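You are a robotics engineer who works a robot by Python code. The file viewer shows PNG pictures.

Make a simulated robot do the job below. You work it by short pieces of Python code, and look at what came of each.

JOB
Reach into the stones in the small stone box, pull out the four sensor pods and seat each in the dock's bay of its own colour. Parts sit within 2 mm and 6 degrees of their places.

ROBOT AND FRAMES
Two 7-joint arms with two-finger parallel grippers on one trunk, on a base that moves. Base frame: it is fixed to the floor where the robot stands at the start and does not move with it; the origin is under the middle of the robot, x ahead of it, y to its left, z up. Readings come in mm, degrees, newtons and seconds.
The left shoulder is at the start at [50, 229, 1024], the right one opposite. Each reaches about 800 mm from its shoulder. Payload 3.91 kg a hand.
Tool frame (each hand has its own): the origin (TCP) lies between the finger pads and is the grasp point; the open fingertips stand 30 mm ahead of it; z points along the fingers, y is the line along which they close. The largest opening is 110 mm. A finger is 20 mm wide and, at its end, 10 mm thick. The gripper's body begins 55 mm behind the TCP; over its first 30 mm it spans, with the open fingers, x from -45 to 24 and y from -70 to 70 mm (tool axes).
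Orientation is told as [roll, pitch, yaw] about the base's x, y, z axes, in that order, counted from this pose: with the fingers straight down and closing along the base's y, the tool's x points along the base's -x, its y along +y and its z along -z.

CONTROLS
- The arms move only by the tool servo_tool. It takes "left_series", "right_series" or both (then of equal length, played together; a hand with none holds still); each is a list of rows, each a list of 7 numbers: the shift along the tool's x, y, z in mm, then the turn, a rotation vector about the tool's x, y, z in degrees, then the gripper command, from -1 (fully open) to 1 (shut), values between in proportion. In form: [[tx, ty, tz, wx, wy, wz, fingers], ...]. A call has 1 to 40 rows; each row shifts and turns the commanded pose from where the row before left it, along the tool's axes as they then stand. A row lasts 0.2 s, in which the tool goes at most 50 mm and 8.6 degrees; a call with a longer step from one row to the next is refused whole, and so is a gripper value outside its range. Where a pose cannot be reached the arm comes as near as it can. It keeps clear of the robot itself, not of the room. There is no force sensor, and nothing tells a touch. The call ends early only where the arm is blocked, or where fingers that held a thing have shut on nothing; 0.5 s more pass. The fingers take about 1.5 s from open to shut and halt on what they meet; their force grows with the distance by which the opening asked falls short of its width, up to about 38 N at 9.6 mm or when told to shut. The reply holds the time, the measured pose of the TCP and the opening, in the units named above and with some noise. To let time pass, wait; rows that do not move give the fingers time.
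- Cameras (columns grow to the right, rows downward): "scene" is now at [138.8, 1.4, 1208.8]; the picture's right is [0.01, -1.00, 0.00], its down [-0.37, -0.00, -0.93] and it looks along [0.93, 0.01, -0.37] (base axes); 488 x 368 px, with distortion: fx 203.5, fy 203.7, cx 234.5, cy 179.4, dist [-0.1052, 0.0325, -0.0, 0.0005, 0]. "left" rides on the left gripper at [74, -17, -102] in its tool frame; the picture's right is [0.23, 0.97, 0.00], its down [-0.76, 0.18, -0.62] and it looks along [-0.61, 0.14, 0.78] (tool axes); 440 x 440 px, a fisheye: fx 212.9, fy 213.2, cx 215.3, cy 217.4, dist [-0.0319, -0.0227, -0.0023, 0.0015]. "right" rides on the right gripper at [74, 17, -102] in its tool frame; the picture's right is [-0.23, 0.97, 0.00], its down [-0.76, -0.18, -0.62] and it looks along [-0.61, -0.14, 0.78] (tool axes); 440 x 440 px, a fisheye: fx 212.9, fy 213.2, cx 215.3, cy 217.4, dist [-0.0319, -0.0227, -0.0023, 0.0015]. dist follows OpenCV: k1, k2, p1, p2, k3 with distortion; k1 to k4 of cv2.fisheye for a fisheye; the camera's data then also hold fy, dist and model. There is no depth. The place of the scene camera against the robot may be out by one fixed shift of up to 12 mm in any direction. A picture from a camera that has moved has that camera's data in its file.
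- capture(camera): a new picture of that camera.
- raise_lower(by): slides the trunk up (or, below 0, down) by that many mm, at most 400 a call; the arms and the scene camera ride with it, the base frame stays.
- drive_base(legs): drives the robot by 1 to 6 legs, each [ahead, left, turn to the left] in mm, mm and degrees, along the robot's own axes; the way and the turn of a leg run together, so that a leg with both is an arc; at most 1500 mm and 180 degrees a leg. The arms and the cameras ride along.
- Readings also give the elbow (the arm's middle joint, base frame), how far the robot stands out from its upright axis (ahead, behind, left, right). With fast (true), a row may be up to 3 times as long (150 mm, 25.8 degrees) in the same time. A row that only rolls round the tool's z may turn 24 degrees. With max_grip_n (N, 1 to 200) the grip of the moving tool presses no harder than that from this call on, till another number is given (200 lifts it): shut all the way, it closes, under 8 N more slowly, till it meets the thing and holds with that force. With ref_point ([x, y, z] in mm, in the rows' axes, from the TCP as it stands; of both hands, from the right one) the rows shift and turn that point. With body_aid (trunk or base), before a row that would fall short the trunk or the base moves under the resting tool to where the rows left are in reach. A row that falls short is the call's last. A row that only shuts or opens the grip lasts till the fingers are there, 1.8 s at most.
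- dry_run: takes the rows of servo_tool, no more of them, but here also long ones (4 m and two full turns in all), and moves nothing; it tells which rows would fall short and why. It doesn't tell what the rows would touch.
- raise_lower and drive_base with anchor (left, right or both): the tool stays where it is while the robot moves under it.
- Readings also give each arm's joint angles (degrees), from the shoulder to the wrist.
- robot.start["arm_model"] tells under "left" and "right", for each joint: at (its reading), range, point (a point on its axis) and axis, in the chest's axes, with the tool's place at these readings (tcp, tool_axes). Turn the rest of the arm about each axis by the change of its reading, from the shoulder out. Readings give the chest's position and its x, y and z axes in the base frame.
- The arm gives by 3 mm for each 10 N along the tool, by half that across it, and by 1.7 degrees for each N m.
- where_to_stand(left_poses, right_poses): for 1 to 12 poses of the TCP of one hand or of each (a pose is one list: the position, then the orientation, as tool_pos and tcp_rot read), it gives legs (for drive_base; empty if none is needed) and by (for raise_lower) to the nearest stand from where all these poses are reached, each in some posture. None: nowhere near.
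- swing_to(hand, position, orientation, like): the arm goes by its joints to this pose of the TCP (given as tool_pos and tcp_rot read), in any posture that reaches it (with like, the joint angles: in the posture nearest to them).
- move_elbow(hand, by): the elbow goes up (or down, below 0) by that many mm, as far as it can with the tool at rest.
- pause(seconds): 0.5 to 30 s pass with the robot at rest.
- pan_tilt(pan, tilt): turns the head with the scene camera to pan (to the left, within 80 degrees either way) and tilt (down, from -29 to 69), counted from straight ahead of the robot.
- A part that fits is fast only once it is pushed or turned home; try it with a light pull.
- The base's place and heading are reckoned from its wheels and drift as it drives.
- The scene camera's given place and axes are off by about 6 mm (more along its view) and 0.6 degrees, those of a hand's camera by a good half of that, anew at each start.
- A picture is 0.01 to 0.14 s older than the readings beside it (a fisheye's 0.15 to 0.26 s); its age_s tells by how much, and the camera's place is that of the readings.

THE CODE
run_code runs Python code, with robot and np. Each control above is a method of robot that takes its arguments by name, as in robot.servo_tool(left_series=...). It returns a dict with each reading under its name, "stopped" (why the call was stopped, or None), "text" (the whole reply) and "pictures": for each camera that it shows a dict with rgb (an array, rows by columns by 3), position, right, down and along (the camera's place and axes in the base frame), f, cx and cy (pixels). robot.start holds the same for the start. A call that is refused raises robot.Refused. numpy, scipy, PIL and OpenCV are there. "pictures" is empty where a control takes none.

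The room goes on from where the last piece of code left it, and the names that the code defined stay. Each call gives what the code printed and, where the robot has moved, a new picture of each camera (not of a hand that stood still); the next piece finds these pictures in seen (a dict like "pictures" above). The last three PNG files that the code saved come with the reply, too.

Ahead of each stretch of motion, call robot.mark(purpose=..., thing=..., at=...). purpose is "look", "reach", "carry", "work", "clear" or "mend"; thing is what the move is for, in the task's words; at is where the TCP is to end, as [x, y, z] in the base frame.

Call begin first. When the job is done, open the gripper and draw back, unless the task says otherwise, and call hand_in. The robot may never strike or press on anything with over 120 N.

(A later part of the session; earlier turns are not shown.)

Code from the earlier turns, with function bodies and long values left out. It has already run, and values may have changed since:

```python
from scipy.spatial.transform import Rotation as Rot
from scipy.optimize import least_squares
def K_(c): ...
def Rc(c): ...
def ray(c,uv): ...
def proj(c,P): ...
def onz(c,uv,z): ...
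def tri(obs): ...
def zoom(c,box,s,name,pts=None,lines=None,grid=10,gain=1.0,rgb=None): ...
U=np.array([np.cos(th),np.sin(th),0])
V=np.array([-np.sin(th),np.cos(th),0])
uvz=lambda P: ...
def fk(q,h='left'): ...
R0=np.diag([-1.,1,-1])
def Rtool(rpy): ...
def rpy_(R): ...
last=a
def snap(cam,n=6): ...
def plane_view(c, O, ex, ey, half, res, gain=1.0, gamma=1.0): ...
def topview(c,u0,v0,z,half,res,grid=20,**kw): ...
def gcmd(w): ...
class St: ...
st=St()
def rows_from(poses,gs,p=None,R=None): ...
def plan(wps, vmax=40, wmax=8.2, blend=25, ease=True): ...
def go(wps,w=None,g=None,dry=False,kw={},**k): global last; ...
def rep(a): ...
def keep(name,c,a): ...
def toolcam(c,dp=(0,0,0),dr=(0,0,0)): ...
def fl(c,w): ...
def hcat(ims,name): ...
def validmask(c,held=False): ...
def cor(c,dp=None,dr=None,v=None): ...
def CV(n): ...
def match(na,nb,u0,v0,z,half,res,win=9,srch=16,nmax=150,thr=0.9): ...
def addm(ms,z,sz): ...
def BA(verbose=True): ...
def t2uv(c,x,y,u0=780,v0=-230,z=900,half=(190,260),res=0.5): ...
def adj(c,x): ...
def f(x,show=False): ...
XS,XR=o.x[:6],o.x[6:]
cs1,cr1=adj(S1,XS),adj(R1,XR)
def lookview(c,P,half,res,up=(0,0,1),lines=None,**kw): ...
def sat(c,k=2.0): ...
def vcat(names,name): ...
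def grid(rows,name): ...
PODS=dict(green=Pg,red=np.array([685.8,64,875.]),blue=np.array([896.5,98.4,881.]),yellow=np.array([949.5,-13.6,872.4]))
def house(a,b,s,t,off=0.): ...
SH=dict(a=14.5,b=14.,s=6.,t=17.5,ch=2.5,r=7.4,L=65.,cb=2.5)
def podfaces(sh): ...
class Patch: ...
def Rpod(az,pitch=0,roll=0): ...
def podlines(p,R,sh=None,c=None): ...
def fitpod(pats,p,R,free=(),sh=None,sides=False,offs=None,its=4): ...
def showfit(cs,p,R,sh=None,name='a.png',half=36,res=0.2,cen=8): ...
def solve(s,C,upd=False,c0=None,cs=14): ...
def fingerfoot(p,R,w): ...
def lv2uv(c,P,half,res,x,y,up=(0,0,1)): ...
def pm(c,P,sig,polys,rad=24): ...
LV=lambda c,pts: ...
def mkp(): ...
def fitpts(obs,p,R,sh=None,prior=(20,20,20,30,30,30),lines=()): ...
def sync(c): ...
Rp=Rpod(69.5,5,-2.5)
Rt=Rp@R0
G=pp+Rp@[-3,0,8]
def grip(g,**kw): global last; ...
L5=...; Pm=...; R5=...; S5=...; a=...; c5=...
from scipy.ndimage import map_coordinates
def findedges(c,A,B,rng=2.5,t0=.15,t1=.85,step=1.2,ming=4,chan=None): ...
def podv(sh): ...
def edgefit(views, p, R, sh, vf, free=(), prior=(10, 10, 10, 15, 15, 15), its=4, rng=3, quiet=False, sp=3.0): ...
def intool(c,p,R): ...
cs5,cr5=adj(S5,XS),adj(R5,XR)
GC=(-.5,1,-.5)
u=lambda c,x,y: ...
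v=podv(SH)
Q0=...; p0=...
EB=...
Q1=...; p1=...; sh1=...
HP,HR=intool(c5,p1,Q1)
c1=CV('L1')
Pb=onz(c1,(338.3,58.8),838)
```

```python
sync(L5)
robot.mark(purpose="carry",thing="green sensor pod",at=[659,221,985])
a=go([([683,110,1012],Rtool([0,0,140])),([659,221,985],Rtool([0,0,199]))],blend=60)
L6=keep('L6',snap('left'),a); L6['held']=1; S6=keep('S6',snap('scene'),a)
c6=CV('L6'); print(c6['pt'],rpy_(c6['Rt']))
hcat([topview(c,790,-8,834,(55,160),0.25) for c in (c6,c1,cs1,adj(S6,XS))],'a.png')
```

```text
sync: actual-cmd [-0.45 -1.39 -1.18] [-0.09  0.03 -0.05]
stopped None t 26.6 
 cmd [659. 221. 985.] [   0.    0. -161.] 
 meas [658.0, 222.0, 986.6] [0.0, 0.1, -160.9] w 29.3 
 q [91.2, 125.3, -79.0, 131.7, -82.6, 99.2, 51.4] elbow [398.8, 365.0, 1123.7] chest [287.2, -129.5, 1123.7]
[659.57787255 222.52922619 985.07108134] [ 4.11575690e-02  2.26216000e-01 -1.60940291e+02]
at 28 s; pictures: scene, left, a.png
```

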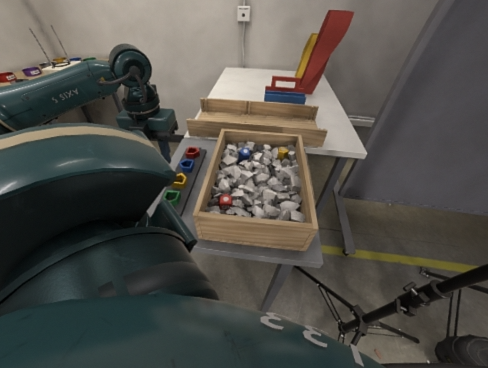

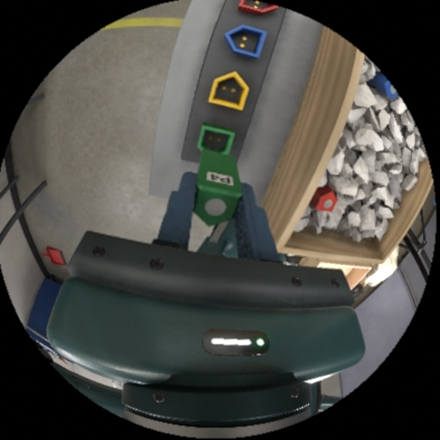

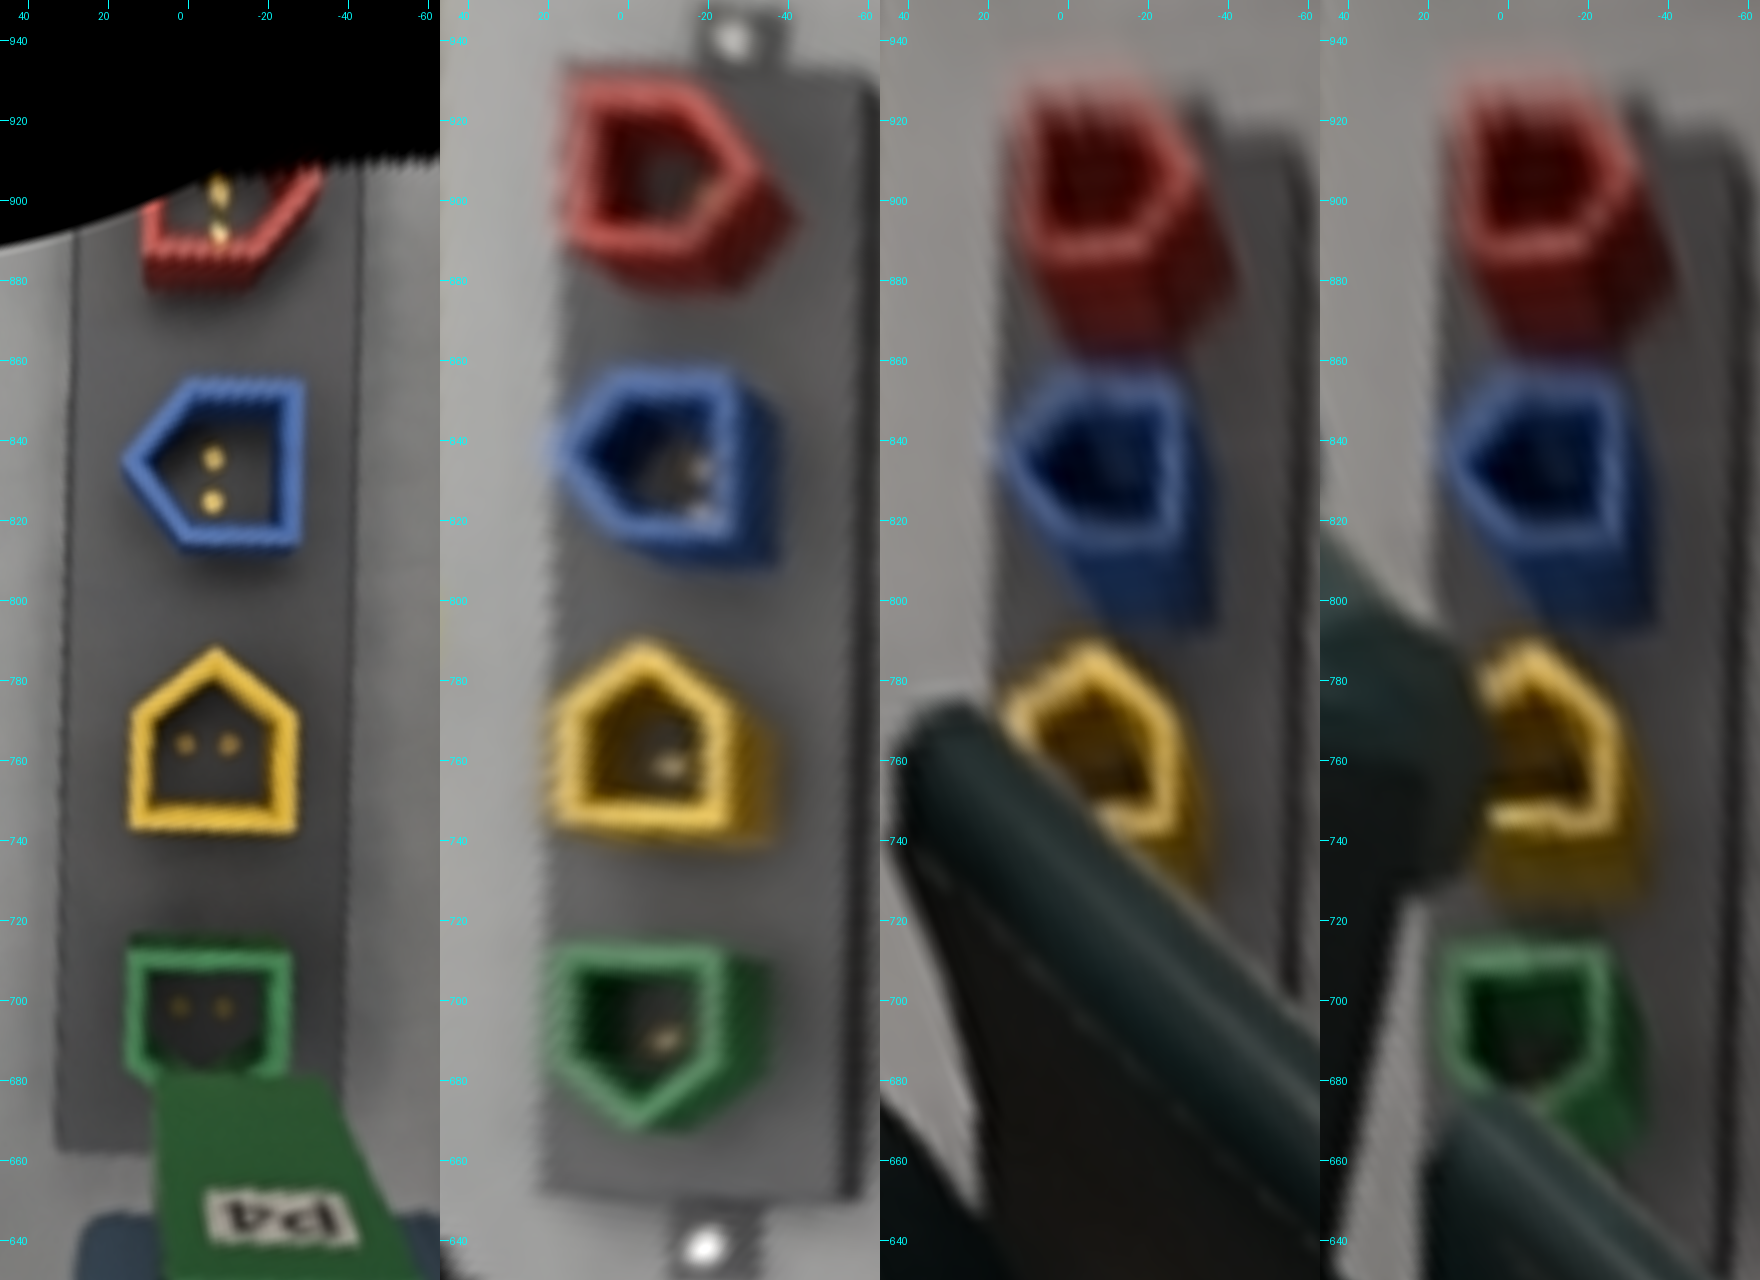

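```python
BAYS=dict(green=(0,180),yellow=(1,0),blue=(2,90),red=(3,-90))
DS=dict(a=16.,b=14.5,s=7.7,t=20.5,wall=4.7,d=70.)
def dockv(ds):
    v={}
    for n,(k,an) in BAYS.items():
        R=Rpod(an)
        for nm,off in (('I',0),('O',ds['wall'])):
            H=house(ds['a'],ds['b'],ds['s'],ds['t'],off)
            for i in range(5): v[n[0]+nm+str(i)]=R@np.r_[H[i],0]+[k*ds['d'],0,0]
    return v
def be(n,which=range(5),io='IO',t=(.2,.8)): return [(n+k+str(i),n+k+str((i+1)%5),*t) for k in io for i in which]
D0=U*693+V*-5+[0,0,834]
E6=be('y')+be('b')+be('g',(0,3,4))
dp_,dR_,ds_,_=edgefit([(c6,E6,.01)],D0,Rpod(18.3),DS,dockv,free=('a','b','s','t','wall','d'),prior=(5,5,.01,.01,.01,3),rng=2)
E1=be('y')+be('b')+be('g')+be('r')
edgefit([(c1,E1,.01)],D0+V*2,Rpod(18.3),DS,dockv,free=('a','b','s','t','wall','d'),prior=(5,5,.01,.01,.01,3),rng=1.5,quiet=True)
p6,Q6,_,_=edgefit([(c6,EB,.01)],c6['pt']+c6['Rt']@HP,c6['Rt']@HR,SH,podv); intool(c6,p6,Q6)
zoom(L6,(180,110,260,235),10,'a.png',pts=np.concatenate([e[2] for e in edgefit.E]),gain=1.5)
```

```text
p [655.67 220.74 834.  ] az,pitch,roll [17.72 -0.   -0.  ] {'a': 15.61, 'b': 15.51, 's': 6.16, 't': 18.66, 'wall': 5.09, 'd': 71.39} sd [0.16 0.13 0.01 0.01 0.01 0.09 0.1  0.13 0.3  0.28 0.1  0.11]
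   0:yI0-yI1 -0.48/0.08 0:yI1-yI2 -0.76/0.18 0:yI2-yI3 -0.11/0.07 0:yI3-yI4 0.04/0.29 0:yI4-yI0 -0.42/0.08 0:yO0-yO1 0.20/0.06 0:yO1-yO2 0.20/0.10 0:yO2-yO3 -0.00/0.05 0:yO3-yO4 -0.10/0.09 0:yO4-yO0 0.11/0.07 0:bI0-bI1 0.12/0.20 0:bI1-bI2 0.11/0.15 0:bI2-bI3 0.58/0.19 0:bI3-bI4 0.44/0.08 0:bI4-bI0 0.00/0.11 0:bO0-bO1 0.13/0.08 0:bO1-bO2 0.00/0.04 0:bO2-bO3 -0.00/0.05 0:bO3-bO4 -0.11/0.11 0:bO4-bO0 0.10/0.05 0:gI0-gI1 0.39/0.13 0:gI3-gI4 -0.20/0.08 0:gI4-gI0 0.25/0.19 0:gO0-gO1 -0.40/0.14 0:gO3-gO4 0.00/0.11 0:gO4-gO0 -0.20/0.10 
   offs [[-0.0, -0.0, 0.0]]
p [655.77 223.33 834.  ] az,pitch,roll [17.61  0.    0.  ] {'a': 15.24, 'b': 15.02, 's': 6.15, 't': 18.62, 'wall': 5.97, 'd': 71.47} sd [0.24 0.24 0.01 0.01 0.01 0.13 0.23 0.24 0.49 0.46 0.23 0.19]
p [656.63 221.31 973.66] az,pitch,roll [-162.15    1.81   -0.24] {} sd [0.24 0.21 0.43 0.41 0.21 0.52]
   0:S4-B4 -0.11/0.36 0:S0-B0 -0.10/0.49 0:B4-B0 0.04/0.39 0:S1-S2 -0.11/0.08 0:S2-S3 0.19/0.45 0:T4-T0 0.01/0.18 0:L0-L1 -0.11/0.21 0:L1-L2 0.10/0.05 0:L2-L3 -0.10/0.54 0:L3-L0 0.09/0.05 
   offs [[-0.0, -0.0, -0.0]]
in tool: top [-3.23  0.18 11.4 ] axis [ 0.0278 -0.0042  0.9996] tip dir [-0.999 -0.021  0.028]
at 28 s; pictures: a.png
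```

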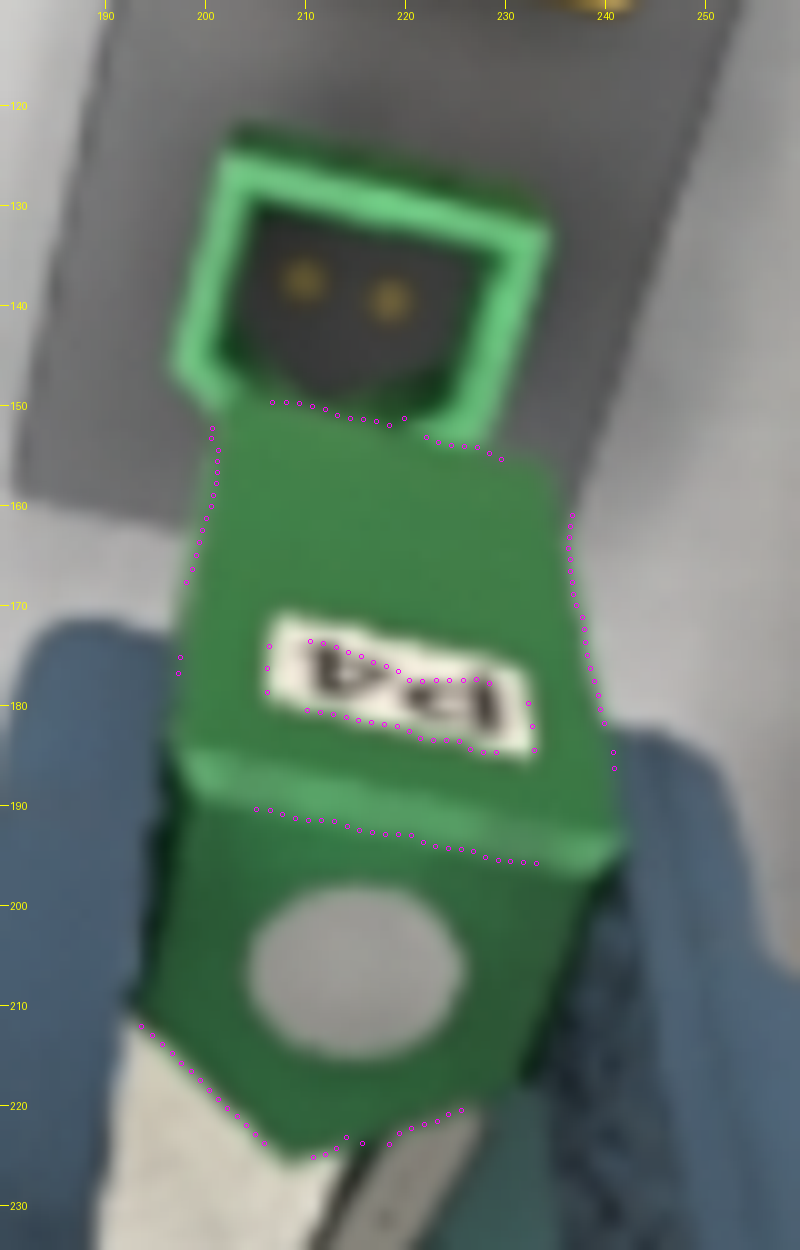

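```python
def inhand(top,pitch,yaw=0,roll=0): return np.array(top,float), R0@Rpod(yaw,pitch,roll)
HP,HR=inhand([-2.8,0,10.7],1.4,-0.8,-0.15); print(-HR[:,2],HR[:,0])
def toolfor(foot,az):
    Rp=Rpod(az); Rt=Rp@HR.T; top=np.array(foot)+[0,0,SH['L']]; return top-Rt@HP,Rt
DOCK=dict(p=np.array([655.4,220.7,833.]),az=17.7,d=71.7)
def bayp(n):
    k,an=BAYS[n]; az=DOCK['az']+an; return DOCK['p']+Rpod(DOCK['az'])@[k*DOCK['d'],0,0]+Rpod(az)@[-1.3,0,0],az
bp,baz=bayp('green'); T,Rt=toolfor(bp+[0,0,9],baz); print(T,rpy_(Rt))
sync(L6)
robot.mark(purpose="carry",thing="green sensor pod",at=T.tolist())
a=go([(T,Rt)],vmax=22)
L7=keep('L7',snap('left'),a); L7['held']=1; S7=keep('S7',snap('scene'),a)
c7=CV('L7'); print(c7['pt'],rpy_(c7['Rt']))
cs7=adj(S7,XS)
hcat([lookview(c7,bp+[0,0,10],(45,55),0.12,gamma=.7),lookview(cs7,bp+[0,0,10],(45,55),0.12,gamma=.7)],'a.png')
```

```text
[ 0.02446627 -0.00227661  0.99969806] [-0.99960404 -0.01395801  0.02443218]
[659.53355915 222.08943129 918.5203846 ] [ 1.30479338e-01 -1.40195366e+00 -1.61503429e+02]
sync: actual-cmd [0.58 1.53 0.07] [ 0.03 -0.23  0.06]
stopped None t 29.1 
 cmd [659.5 222.1 918.5] [ 1.000e-01 -1.400e+00 -1.615e+02] 
 meas [657.7, 221.7, 917.7] [0.0, -1.3, -161.6] w 29.3 
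 q [89.1, 125.6, -93.2, 131.8, -91.2, 87.4, 50.0] elbow [395.8, 363.8, 1125.2] chest [287.2, -129.6, 1124.2]
[658.61045643 221.81414553 918.59264587] [   0.16169068   -1.17840679 -161.52918796]
at 29 s; pictures: scene, left, a.png
```

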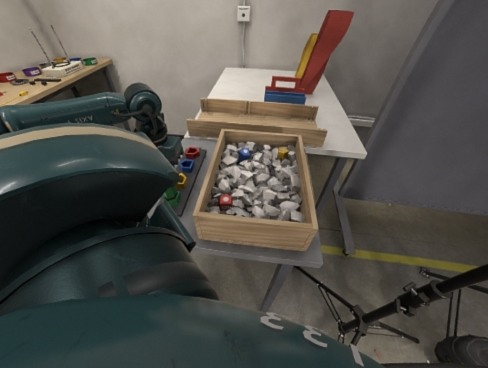

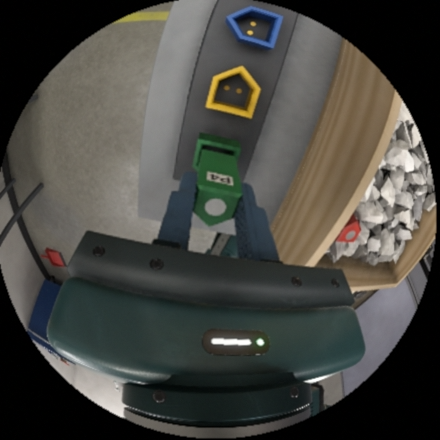

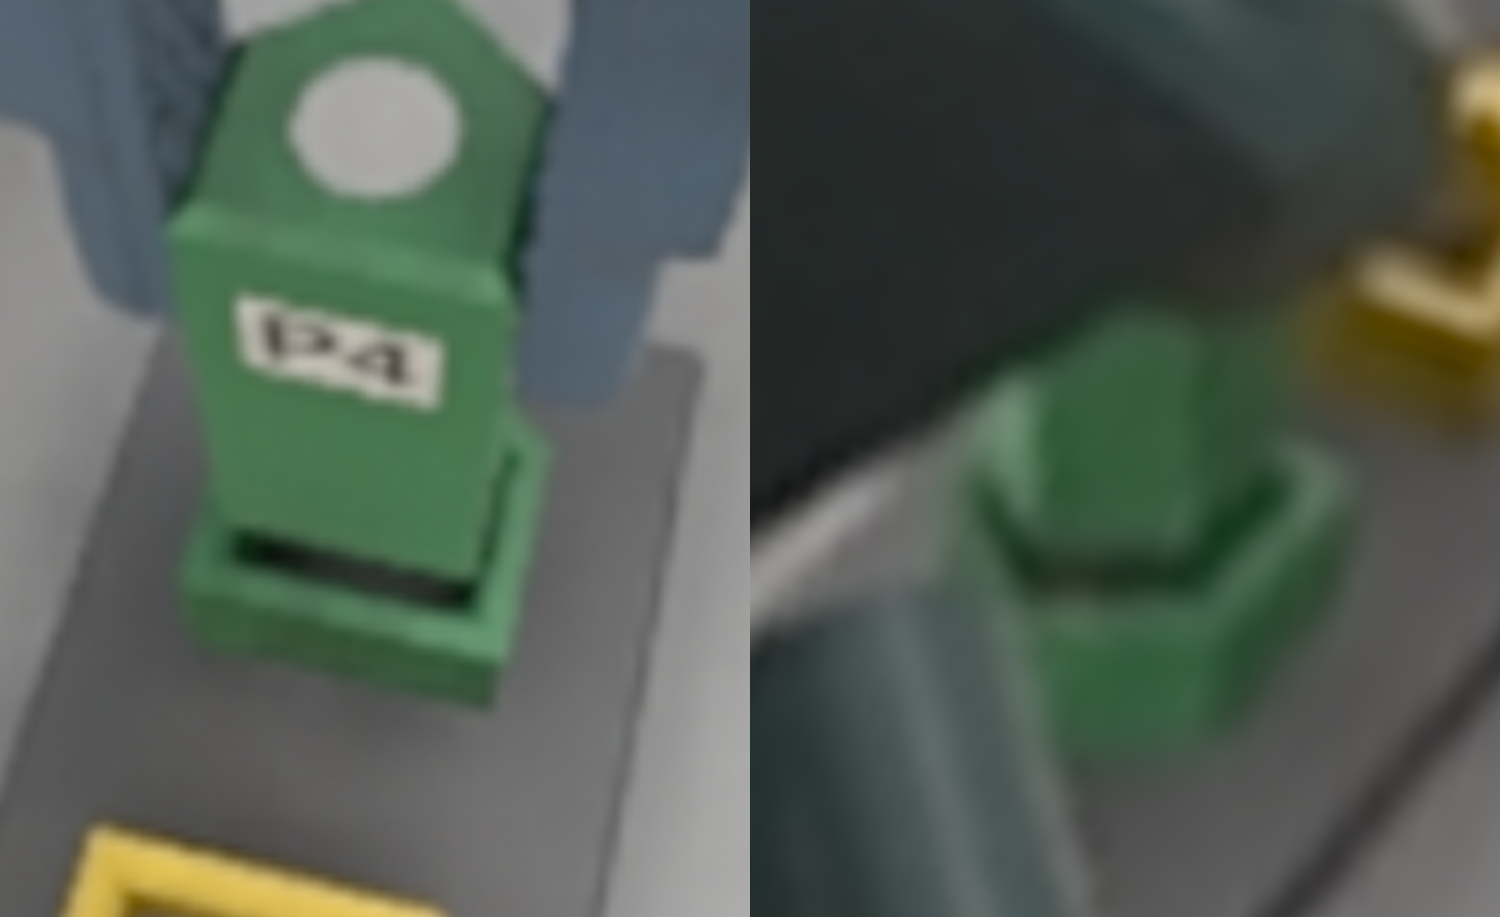

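```python
DS.update(ds_)
E7=be('y')+be('b')+be('g',(4,))+be('g',(0,),'O')
ob=lambda E:[e for e in E if e[0][1]=='O']
dp_,dR_,ds_,of=edgefit([(c7,ob(E7),.01),(c6,ob(E6),.4)],DOCK['p'],Rpod(17.7),DS,dockv,free=('a','b','s','t','d'),prior=(5,5,5,.2,.2,3),rng=1.5)
dp2,dR2,ds2,of=edgefit([(c7,E7,.01),(c6,E6,.4)],DOCK['p'],Rpod(17.7),DS,dockv,free=('a','b','s','t','d','wall'),prior=(5,5,5,.2,.2,3),rng=1.5,quiet=True)
def docklines(p,R,ds,names='gybr'):
    v=dockv(ds); return [np.array([R@v[n+k+str(i%5)]+p for i in range(6)]) for n in names for k in 'IO']
pw,Rw=c7['pt']+c7['Rt']@HP,c7['Rt']@HR
foot=pw-Rw[:,2]*SH['L']; print('foot in bay frame',(Rpod(197.7).T@(foot-dp2)).round(2))
hcat([lookview(c,bp+[0,0,10],(45,55),0.12,gamma=.7,lines=docklines(dp2,dR2,ds2)+podlines(pw,Rw,SH,c)) for c in (c7,cs7)],'a.png')
```

```text
p [655.3  220.63 836.04] az,pitch,roll [ 1.78e+01 -0.00e+00 -1.00e-02] {'a': 15.42, 'b': 15.4, 's': 6.24, 't': 18.5, 'd': 71.06} sd [0.59 0.38 1.65 0.2  0.17 0.07 0.18 0.19 0.22 0.27 0.59]
   0:yO0-yO1 0.00/0.07 0:yO1-yO2 0.00/0.04 0:yO2-yO3 -0.00/0.09 0:yO3-yO4 0.09/0.10 0:yO4-yO0 -0.00/0.10 0:bO0-bO1 -0.00/0.12 0:bO1-bO2 -0.12/0.06 0:bO2-bO3 0.00/0.05 0:bO3-bO4 0.00/0.10 0:bO4-bO0 -0.09/0.07 0:gO4-gO0 -0.05/0.15 0:gO0-gO1 -0.05/0.17 1:yO0-yO1 0.09/0.06 1:yO1-yO2 0.10/0.06 1:yO2-yO3 0.10/0.05 1:yO3-yO4 0.10/0.09 1:yO4-yO0 -0.00/0.06 1:bO0-bO1 0.05/0.11 1:bO1-bO2 -0.11/0.05 1:bO2-bO3 0.01/0.06 1:bO3-bO4 0.01/0.10 1:bO4-bO0 -0.01/0.05 1:gO0-gO1 -0.10/0.13 1:gO3-gO4 -0.10/0.11 1:gO4-gO0 0.10/0.10 
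   offs [[-0.0, -0.0, 0.0], [0.7, 0.1, -0.0]]
p [655.08 220.45 833.93] az,pitch,roll [17.84 -0.14 -0.03] {'a': 15.4, 'b': 15.43, 's': 5.93, 't': 18.33, 'd': 71.39, 'wall': 5.29} sd [0.56 0.36 1.59 0.2  0.17 0.06 0.14 0.15 0.19 0.23 0.56 0.08]
foot in bay frame [-1.02 -0.13  8.13]
at 29 s; pictures: a.png
```

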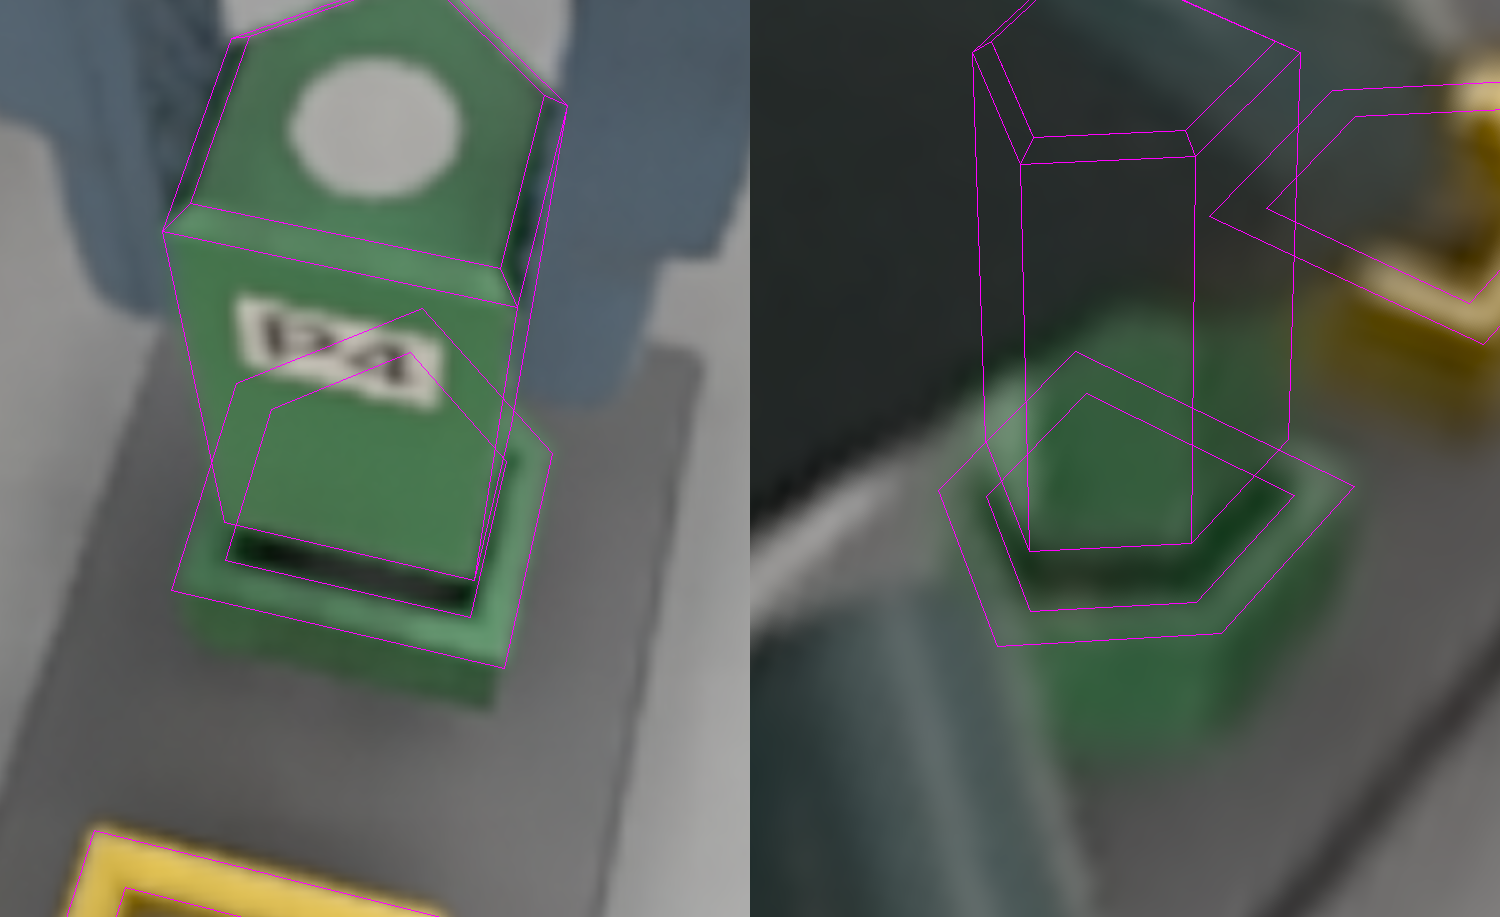

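```python
DOCK.update(p=dp2.copy(),az=17.8,d=71.4); DS.update(ds2)
def state(n=None,k=1):
    c=snap('left',k); c['held']=1
    if n: keep(n,c,last)
    c=cor(c); print('  actual',c['pt'].round(2),rpy_(c['Rt']).round(2),'minus cmd',(c['pt']-st.p).round(2)); return c
bp,baz=bayp('green'); sync(L7)
T1,Rt=toolfor(bp+[0,0,4],baz); T2,_=toolfor(bp+[0,0,-8],baz); T3,_=toolfor(bp+[0,0,-24],baz)
robot.mark(purpose="carry",thing="green sensor pod",at=T3.tolist())
a=go([(T1,Rt),(T2,Rt)],vmax=5,blend=1); c=state()
if c['pt'][2]-T2[2]<1.5:
    robot.mark(purpose="work",thing="green sensor pod",at=T3.tolist())
    a=go([(T3,Rt)],vmax=5)
c8=state('L8',4)
p8,Q8,_,_=edgefit([(c8,[e for e in EB if e!=('B4','B0')],.01)],c8['pt']+c8['Rt']@HP,c8['Rt']@HR,SH,podv,quiet=True); intool(c8,p8,Q8)
cs8=adj(snap('scene'),XS)
hcat([lookview(c,bp+[0,0,10],(45,55),0.12,gamma=.7) for c in (c8,cs8)],'a.png')
```

```text
sync: actual-cmd [-0.92 -0.28  0.07] [ 0.04 -0.22 -0.03]
stopped None t 30.8 
 cmd [659.2 221.8 902.5] [ 1.000e-01 -1.400e+00 -1.614e+02] 
 meas [658.8, 221.5, 901.7] [0.2, -1.7, -161.6] w 29.3 
 q [88.2, 125.0, -96.1, 131.1, -92.8, 84.5, 50.0] elbow [401.0, 362.3, 1128.3] chest [287.3, -129.6, 1124.2]
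  actual [658.98 221.29 902.41] [   0.23   -1.7  -161.68] minus cmd [-0.23 -0.55 -0.04]
stopped None t 32.0 
 cmd [659.2 221.8 886.5] [ 1.000e-01 -1.400e+00 -1.614e+02] 
 meas [658.7, 222.3, 887.8] [0.2, -1.6, -161.6] w 29.3 
 q [87.3, 124.4, -98.8, 130.6, -94.6, 81.6, 50.3] elbow [405.2, 365.4, 1129.9] chest [287.3, -129.1, 1124.6]
  actual [659.7  220.99 889.16] [ 1.1000e-01 -1.6100e+00 -1.6147e+02] minus cmd [ 0.5  -0.86  2.7 ]
p [656.7  219.69 878.32] az,pitch,roll [-1.6273e+02 -5.0000e-02 -7.9000e-01] {} sd [0.26 0.21 0.44 0.48 0.45 0.53]
in tool: top [-2.95  0.25 10.92] axis [ 0.0275 -0.0157  0.9995] tip dir [-0.999 -0.022  0.027]
at 32 s; pictures: scene, left, a.png
```

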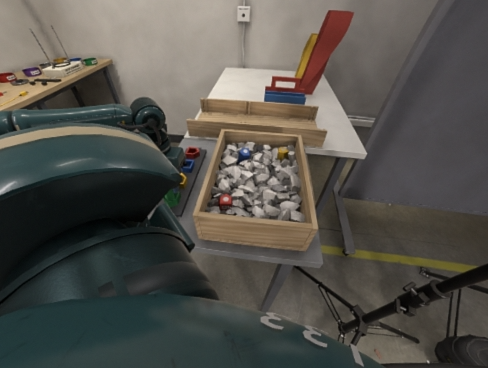

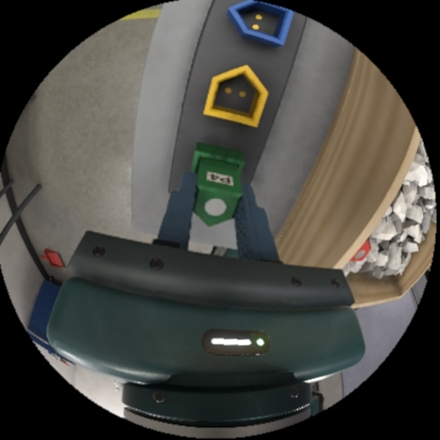

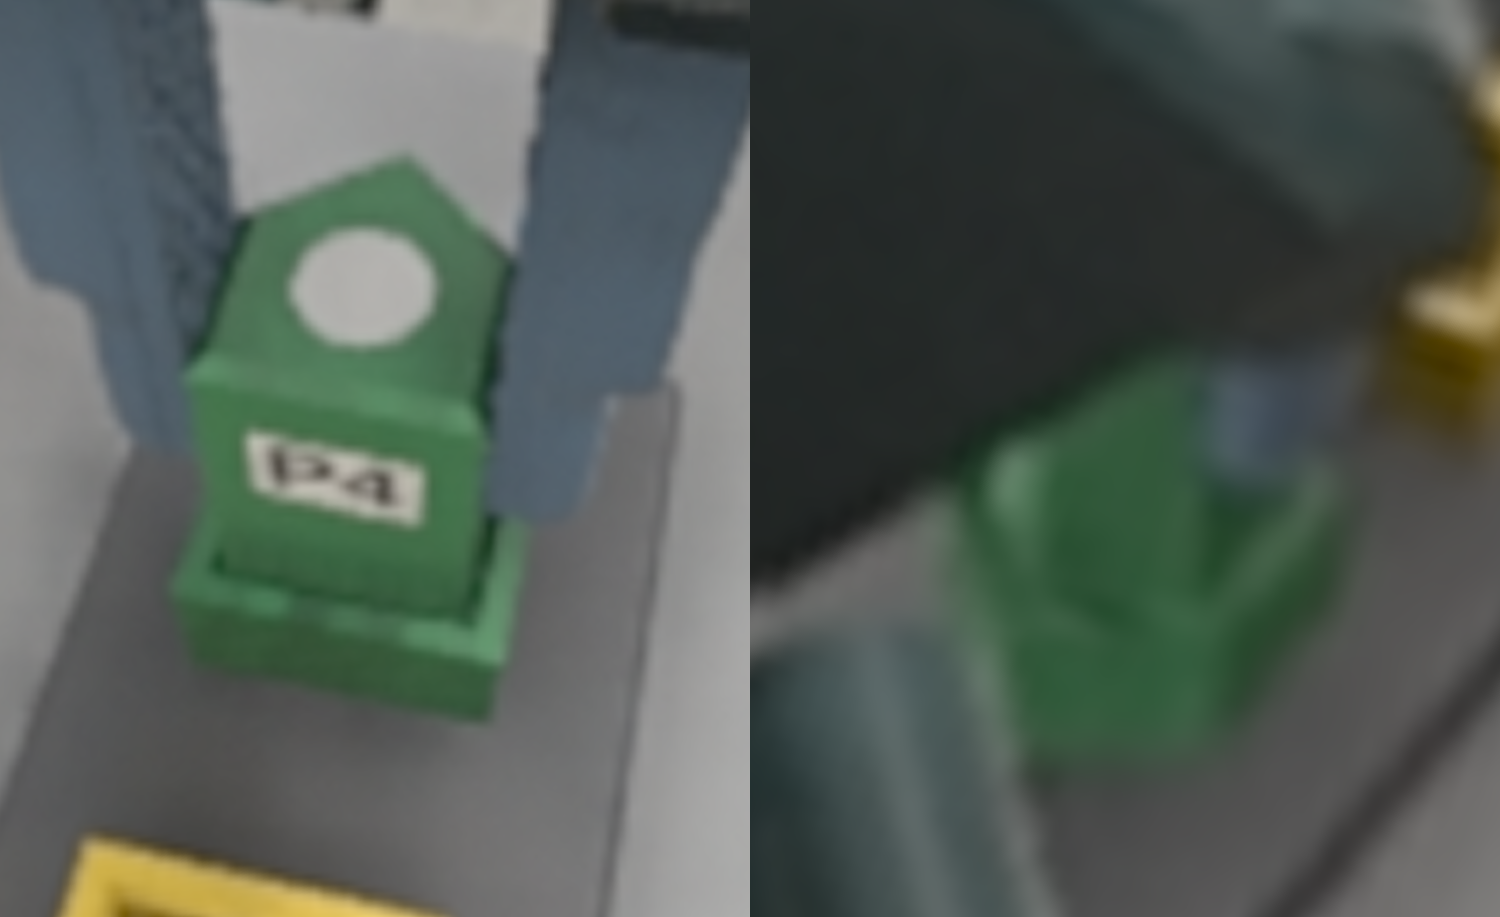

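```python
def dockv2(ds):
    v=dockv(ds)
    for k in list(v):
        if k[1]=='O': v[k[0]+'F'+k[2]]=v[k]-[0,0,ds['h']]
    return v
_=edgefit([(c8,ob(be('y'))+[('gO4','gO0',.2,.8),('gF4','gF0',.2,.8)],.01),(c7,ob(be('y'))+[('gO4','gO0',.2,.8),('gF4','gF0',.2,.8)],.5)],DOCK['p'],Rpod(17.8),dict(DS,h=22),dockv2,free=('h',),prior=(3,3,.5,.1,.1,1),rng=1.5)
robot.mark(purpose="work",thing="green sensor pod",at=(st.p-[0,0,5]).tolist())
a=go([(st.p-[0,0,5],st.R)],vmax=4); c9=state('L9',4)
p9,Q9,_,_=edgefit([(c9,[e for e in EB if e!=('B4','B0')],.01)],c9['pt']+c9['Rt']@HP,c9['Rt']@HR,SH,podv,quiet=True); intool(c9,p9,Q9)
_=edgefit([(c9,ob(be('y'))+[('gO4','gO0',.2,.8)],.01)],DOCK['p'],Rpod(17.8),DS,dockv,prior=(3,3,3,.1,.1,1),rng=1.5,quiet=True)
_=edgefit([(c8,ob(be('y'))+[('gO4','gO0',.2,.8)],.01)],DOCK['p'],Rpod(17.8),DS,dockv,prior=(3,3,3,.1,.1,1),rng=1.5,quiet=True)
```

```text
p [654.96 219.69 834.62] az,pitch,roll [1.778e+01 0.000e+00 1.000e-02] {'h': 21.14} sd [0.14 0.37 0.27 0.1  0.1  0.32 0.47]
   0:yO0-yO1 -0.10/0.08 0:yO1-yO2 0.10/0.07 0:yO2-yO3 -0.00/0.07 0:yO3-yO4 -0.14/0.11 0:yO4-yO0 -0.10/0.12 0:gO4-gO0 -0.26/0.17 0:gF4-gF0 0.00/0.20 1:yO0-yO1 -0.11/0.06 1:yO1-yO2 0.10/0.04 1:yO2-yO3 0.11/0.07 1:yO3-yO4 0.01/0.11 1:yO4-yO0 -0.10/0.08 1:gO4-gO0 -0.26/0.15 1:gF4-gF0 -0.05/0.18 
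   offs [[-0.0, -0.0, 0.0], [0.0, 0.7, 0.4]]
stopped None t 32.8 
 cmd [659.2 221.8 881.5] [ 1.000e-01 -1.400e+00 -1.614e+02] 
 meas [658.4, 222.1, 887.6] [0.1, -1.2, -161.5] w 29.3 
 q [87.2, 124.4, -98.9, 130.7, -95.0, 81.2, 50.4] elbow [405.2, 365.4, 1129.9] chest [287.3, -130.8, 1124.8]
  actual [658.77 222.72 889.55] [ 1.2000e-01 -1.3100e+00 -1.6153e+02] minus cmd [-0.44  0.87  8.1 ]
p [655.84 221.46 878.77] az,pitch,roll [-162.87    0.36   -0.82] {} sd [0.25 0.22 0.44 0.46 0.44 0.53]
in tool: top [-2.93  0.24 10.85] axis [ 0.0295 -0.0162  0.9994] tip dir [-0.999 -0.024  0.029]
p [654.41 221.49 835.33] az,pitch,roll [1.778e+01 1.000e-02 1.000e-02] {} sd [0.17 0.48 0.35 0.1  0.1  0.41]
p [654.96 219.67 834.74] az,pitch,roll [1.78e+01 1.00e-02 1.00e-02] {} sd [0.17 0.48 0.35 0.1  0.1  0.42]
at 33 s; pictures: scene
```

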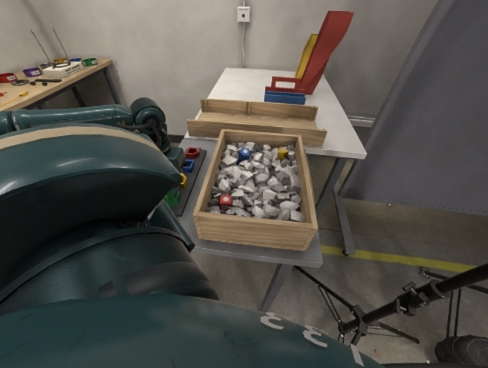

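```python
T=np.array([st.p[0],st.p[1],891.5])
robot.mark(purpose="work",thing="green sensor pod",at=T.tolist())
a=go([(T,st.R)],vmax=7); c10=state('L10',4)
p9,Q9,_,_=edgefit([(c10,[e for e in EB if e!=('B4','B0')],.01)],c10['pt']+c10['Rt']@HP,c10['Rt']@HR,SH,podv,quiet=True); intool(c10,p9,Q9)
d9=edgefit([(c10,ob(be('y'))+[('gO4','gO0',.2,.8)],.01)],DOCK['p'],Rpod(17.8),DS,dockv,prior=(3,3,3,.1,.1,1),rng=1.5,quiet=True)[0]
print('top above rim',p9[2]-d9[2],'was',878.32-834.74,878.77-835.33)
```

```text
stopped None t 33.7 
 cmd [659.2 221.8 891.5] [ 1.000e-01 -1.400e+00 -1.614e+02] 
 meas [658.7, 221.7, 891.4] [0.2, -1.7, -161.6] w 29.3 
 q [88.4, 124.7, -98.6, 130.8, -94.3, 82.9, 50.1] elbow [400.7, 364.1, 1124.6] chest [288.9, -129.4, 1123.9]
  actual [659.22 221.96 891.66] [ 1.4000e-01 -1.6100e+00 -1.6149e+02] minus cmd [0.01 0.12 0.16]
p [656.26 220.69 880.97] az,pitch,roll [-162.78    0.17   -0.84] {} sd [0.26 0.21 0.44 0.53 0.46 0.53]
in tool: top [-2.9   0.23 10.78] axis [ 0.0314 -0.0171  0.9994] tip dir [-0.999 -0.023  0.031]
p [654.56 220.51 836.31] az,pitch,roll [1.785e+01 1.000e-02 0.000e+00] {} sd [0.17 0.48 0.35 0.1  0.1  0.41]
top above rim 44.65295006733629 was 43.58000000000004 43.43999999999994
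at 34 s; pictures: scene
```

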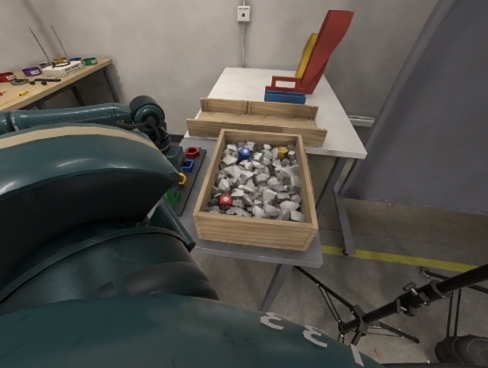

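```python
T=st.p+[0,0,3]
robot.mark(purpose="work",thing="green sensor pod",at=T.tolist())
a=go([(T,st.R)],vmax=7); c10=state('L11',4)
p9,Q9,_,_=edgefit([(c10,[e for e in EB if e!=('B4','B0')],.01)],c10['pt']+c10['Rt']@HP,c10['Rt']@HR,SH,podv,quiet=True); intool(c10,p9,Q9)
d9=edgefit([(c10,ob(be('y'))+[('gO4','gO0',.2,.8)],.01)],DOCK['p'],Rpod(17.8),DS,dockv,prior=(3,3,3,.1,.1,1),rng=1.5,quiet=True)[0]
print('top above rim',p9[2]-d9[2])
```

```text
stopped None t 34.6 
 cmd [659.2 221.8 894.5] [ 1.000e-01 -1.400e+00 -1.614e+02] 
 meas [659.3, 221.9, 894.1] [0.1, -1.4, -161.5] w 29.3 
 q [88.4, 124.9, -97.9, 131.1, -94.2, 83.4, 50.3] elbow [399.5, 365.3, 1126.6] chest [289.0, -129.3, 1124.2]
  actual [659.33 222.38 894.3 ] [ 9.0000e-02 -1.5000e+00 -1.6155e+02] minus cmd [ 0.12  0.54 -0.2 ]
p [656.31 221.21 883.54] az,pitch,roll [-162.58    0.53   -0.43] {} sd [0.26 0.23 0.45 0.49 0.47 0.55]
in tool: top [-2.94  0.14 10.83] axis [ 0.0355 -0.0089  0.9993] tip dir [-0.999 -0.018  0.035]
p [655.14 220.95 834.29] az,pitch,roll [1.769e+01 1.000e-02 1.000e-02] {} sd [0.18 0.5  0.37 0.1  0.1  0.43]
top above rim 49.25777624090256
at 35 s; pictures: scene, left
```

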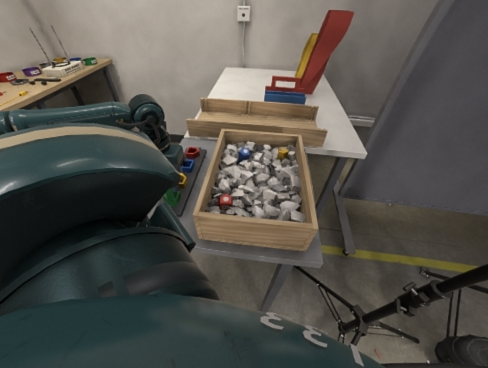

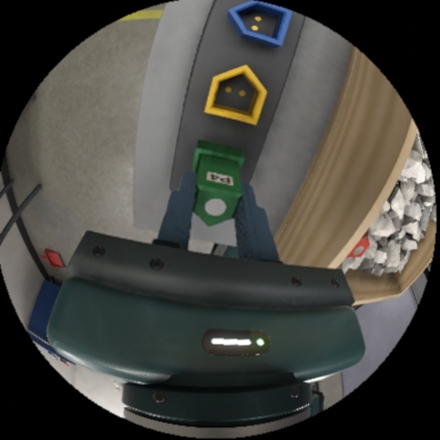

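```python
c8=CV('L8'); c7=CV('L7'); c6=CV('L6')
ims=[]
for c in (c8,c7):
    d,Rd,_,_=edgefit([(c,ob(be('y'))+ob(be('b',(2,3,4)))+[('gO4','gO0',.2,.8)],.01)],DOCK['p'],Rpod(17.8),DS,dockv,prior=(3,3,3,.1,.1,1),rng=1.5,quiet=True)
    Pb=d+Rd@[2*DS['d'],0,-5]; L=docklines(d,Rd,DS,'b')+docklines(d-[0,0,21],Rd,DS,'b')[:1]
    ims.append([lookview(c,Pb,30,0.12,up=U,gamma=.6),lookview(c,Pb,30,0.12,up=U,gamma=.6,lines=L),lookview(c,d+Rd@[DS['d'],0,-5],30,0.12,up=U,gamma=.6)])
    for nm,k,an in (('y',1,0),('b',2,90)):
        im=c['rgb']; out=[]
        for sg in (-1,1):
            u0=proj(c,d+Rd@([k*DS['d'],0,-20]+Rpod(an)@[0,6*sg,0])); x0,y0=np.round(u0).astype(int); w=im[y0-4:y0+5,x0-4:x0+5]; w=np.clip(w[...,0]-w[...,2]-15,0,None)
            Y,X=np.mgrid[y0-4:y0+5,x0-4:x0+5]; out.append(((w*X).sum()/w.sum(),(w*Y).sum()/w.sum()))
        for h in (17,19,21,23): print(nm,h,[(Rd.T@(onz(c,o,d[2]-h)-d)-[k*DS['d'],0,0]).round(1)[:2] for o in out])
grid(ims,'a.png')
```

```text
p [655.04 219.64 834.92] az,pitch,roll [1.786e+01 0.000e+00 1.000e-02] {} sd [0.09 0.17 0.28 0.1  0.1  0.1 ]
y 17 [array([ 0.3, -5.3]), array([0.3, 6.3])]
y 19 [array([ 0.2, -5.5]), array([0.2, 6.2])]
y 21 [array([ 0.1, -5.8]), array([0., 6.])]
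y 23 [array([-0.1, -6.1]), array([-0.1,  5.8])]
b 17 [array([4.4, 0.4]), array([-7. ,  0.3])]
b 19 [array([5.1, 0.2]), array([-6.4,  0.1])]
b 21 [array([ 5.9, -0. ]), array([-5.8, -0.1])]
b 23 [array([ 6.6, -0.2]), array([-5.2, -0.3])]
p [655.05 220.35 835.37] az,pitch,roll [1.792e+01 1.000e-02 0.000e+00] {} sd [0.1  0.2  0.37 0.1  0.1  0.12]
y 17 [array([ 0.3, -5.4]), array([0.2, 6.2])]
y 19 [array([ 0.2, -5.6]), array([0.1, 6. ])]
y 21 [array([ 0.1, -5.9]), array([0. , 5.9])]
y 23 [array([-0. , -6.1]), array([-0.1,  5.8])]
b 17 [array([4.5, 0.1]), array([-7. ,  0.3])]
b 19 [array([ 5.1, -0.1]), array([-6.5,  0.1])]
b 21 [array([ 5.8, -0.3]), array([-5.9, -0.1])]
b 23 [array([ 6.4, -0.5]), array([-5.4, -0.3])]
at 35 s; pictures: a.png
```

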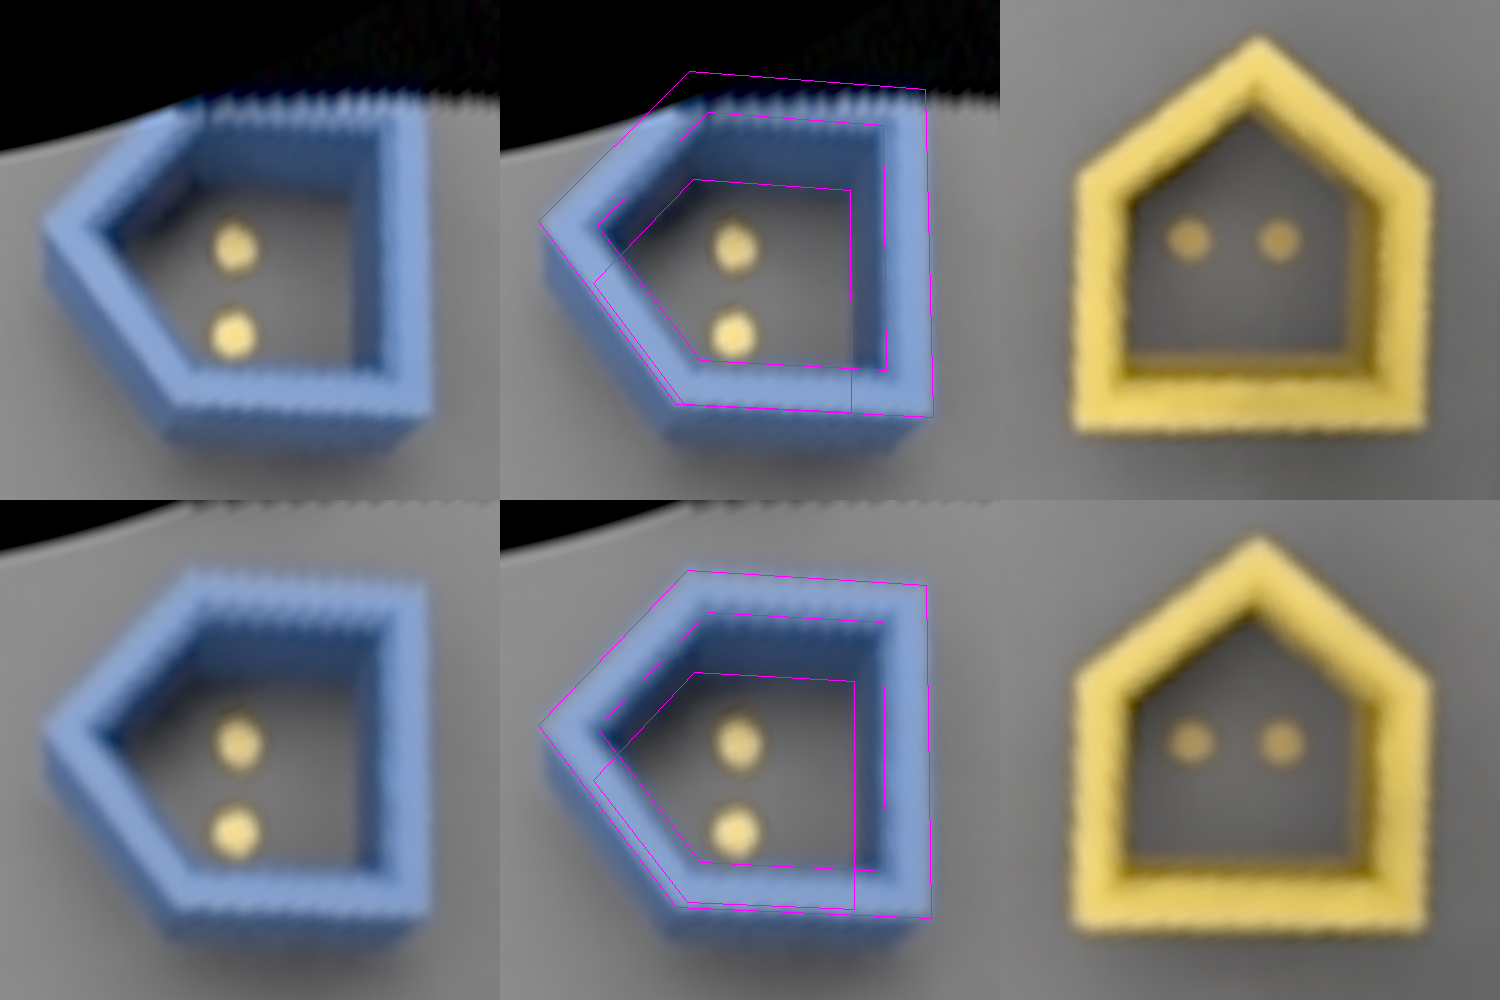

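```python
T=np.array([st.p[0],st.p[1],883.])
robot.mark(purpose="work",thing="green sensor pod",at=T.tolist())
a=go([(T,st.R)],vmax=6); c=state('L12',4)
def seatcheck(c,n,E,EP=None):
    p9,Q9,_,_=edgefit([(c,EP or [e for e in EB if e!=('B4','B0')],.01)],c['pt']+c['Rt']@HP,c['Rt']@HR,SH,podv,quiet=True); intool(c,p9,Q9)
    d9=edgefit([(c,E,.01)],DOCK['p'],Rpod(17.8),DS,dockv,prior=(3,3,3,.1,.1,1),rng=1.5,quiet=True)[0]
    print('top above rim',p9[2]-d9[2]); return p9[2]-d9[2]
h=seatcheck(c,'green',ob(be('y'))+[('gO4','gO0',.2,.8)])
if h<45:
    robot.mark(purpose="clear",thing="green sensor pod",at=[660,218,965])
    a=grip(gcmd(44))
    a=go([([659.5,221.8,925],st.R),([661,216,965],Rtool([0,0,198]))],vmax=30,blend=10)
    L13=keep('L13',snap('left'),a); S13=keep('S13',snap('scene'),a); R13=snap('right')
    c13,cs13,cr13=CV('L13'),adj(S13,XS),adj(R13,XR)
    grid([[lookview(sat(c,1.3),P-[0,0,8],36,0.2,gain=1.1,gamma=0.6) for c in (c13,c5,cs13,cr13)] for P in (PODS['red'],PODS['blue'],PODS['yellow'])],'a.png')
```

```text
stopped None t 35.5 
 cmd [659.2 221.8 883. ] [ 1.000e-01 -1.400e+00 -1.614e+02] 
 meas [659.8, 222.9, 887.5] [0.1, -1.4, -161.6] w 29.3 
 q [87.9, 124.6, -99.2, 130.7, -94.9, 81.9, 50.2] elbow [403.1, 363.2, 1127.4] chest [287.9, -131.2, 1124.4]
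  actual [658.88 221.62 888.98] [ 6.000e-02 -1.410e+00 -1.615e+02] minus cmd [-0.33 -0.22  5.98]
p [656.02 220.37 878.28] az,pitch,roll [-162.85    0.18   -0.96] {} sd [0.26 0.22 0.44 0.54 0.47 0.54]
in tool: top [-2.84  0.26 10.77] axis [ 0.0281 -0.0178  0.9994] tip dir [-0.999 -0.023  0.028]
p [654.83 220.06 834.75] az,pitch,roll [1.788e+01 1.000e-02 1.000e-02] {} sd [0.17 0.48 0.35 0.1  0.1  0.42]
top above rim 43.53493145244613
stopped None t 36.2 
 cmd [659.2 221.8 883. ] [ 1.000e-01 -1.400e+00 -1.614e+02] 
 meas [657.5, 222.7, 882.5] [0.1, -1.4, -161.6] w 44.2 
 q [87.7, 124.5, -100.1, 130.8, -95.7, 80.9, 50.5] elbow [403.1, 363.2, 1127.4] chest [287.9, -130.0, 1124.6]
stopped None t 37.7 
 cmd [661. 216. 965.] [   0.    0. -162.] 
 meas [660.7, 217.2, 965.1] [0.1, -0.4, -162.0] w 44.2 
 q [90.9, 124.7, -83.8, 132.3, -85.3, 95.7, 51.2] elbow [400.0, 362.8, 1123.9] chest [287.9, -129.9, 1124.9]
at 38 s; pictures: scene, left, a.png
```

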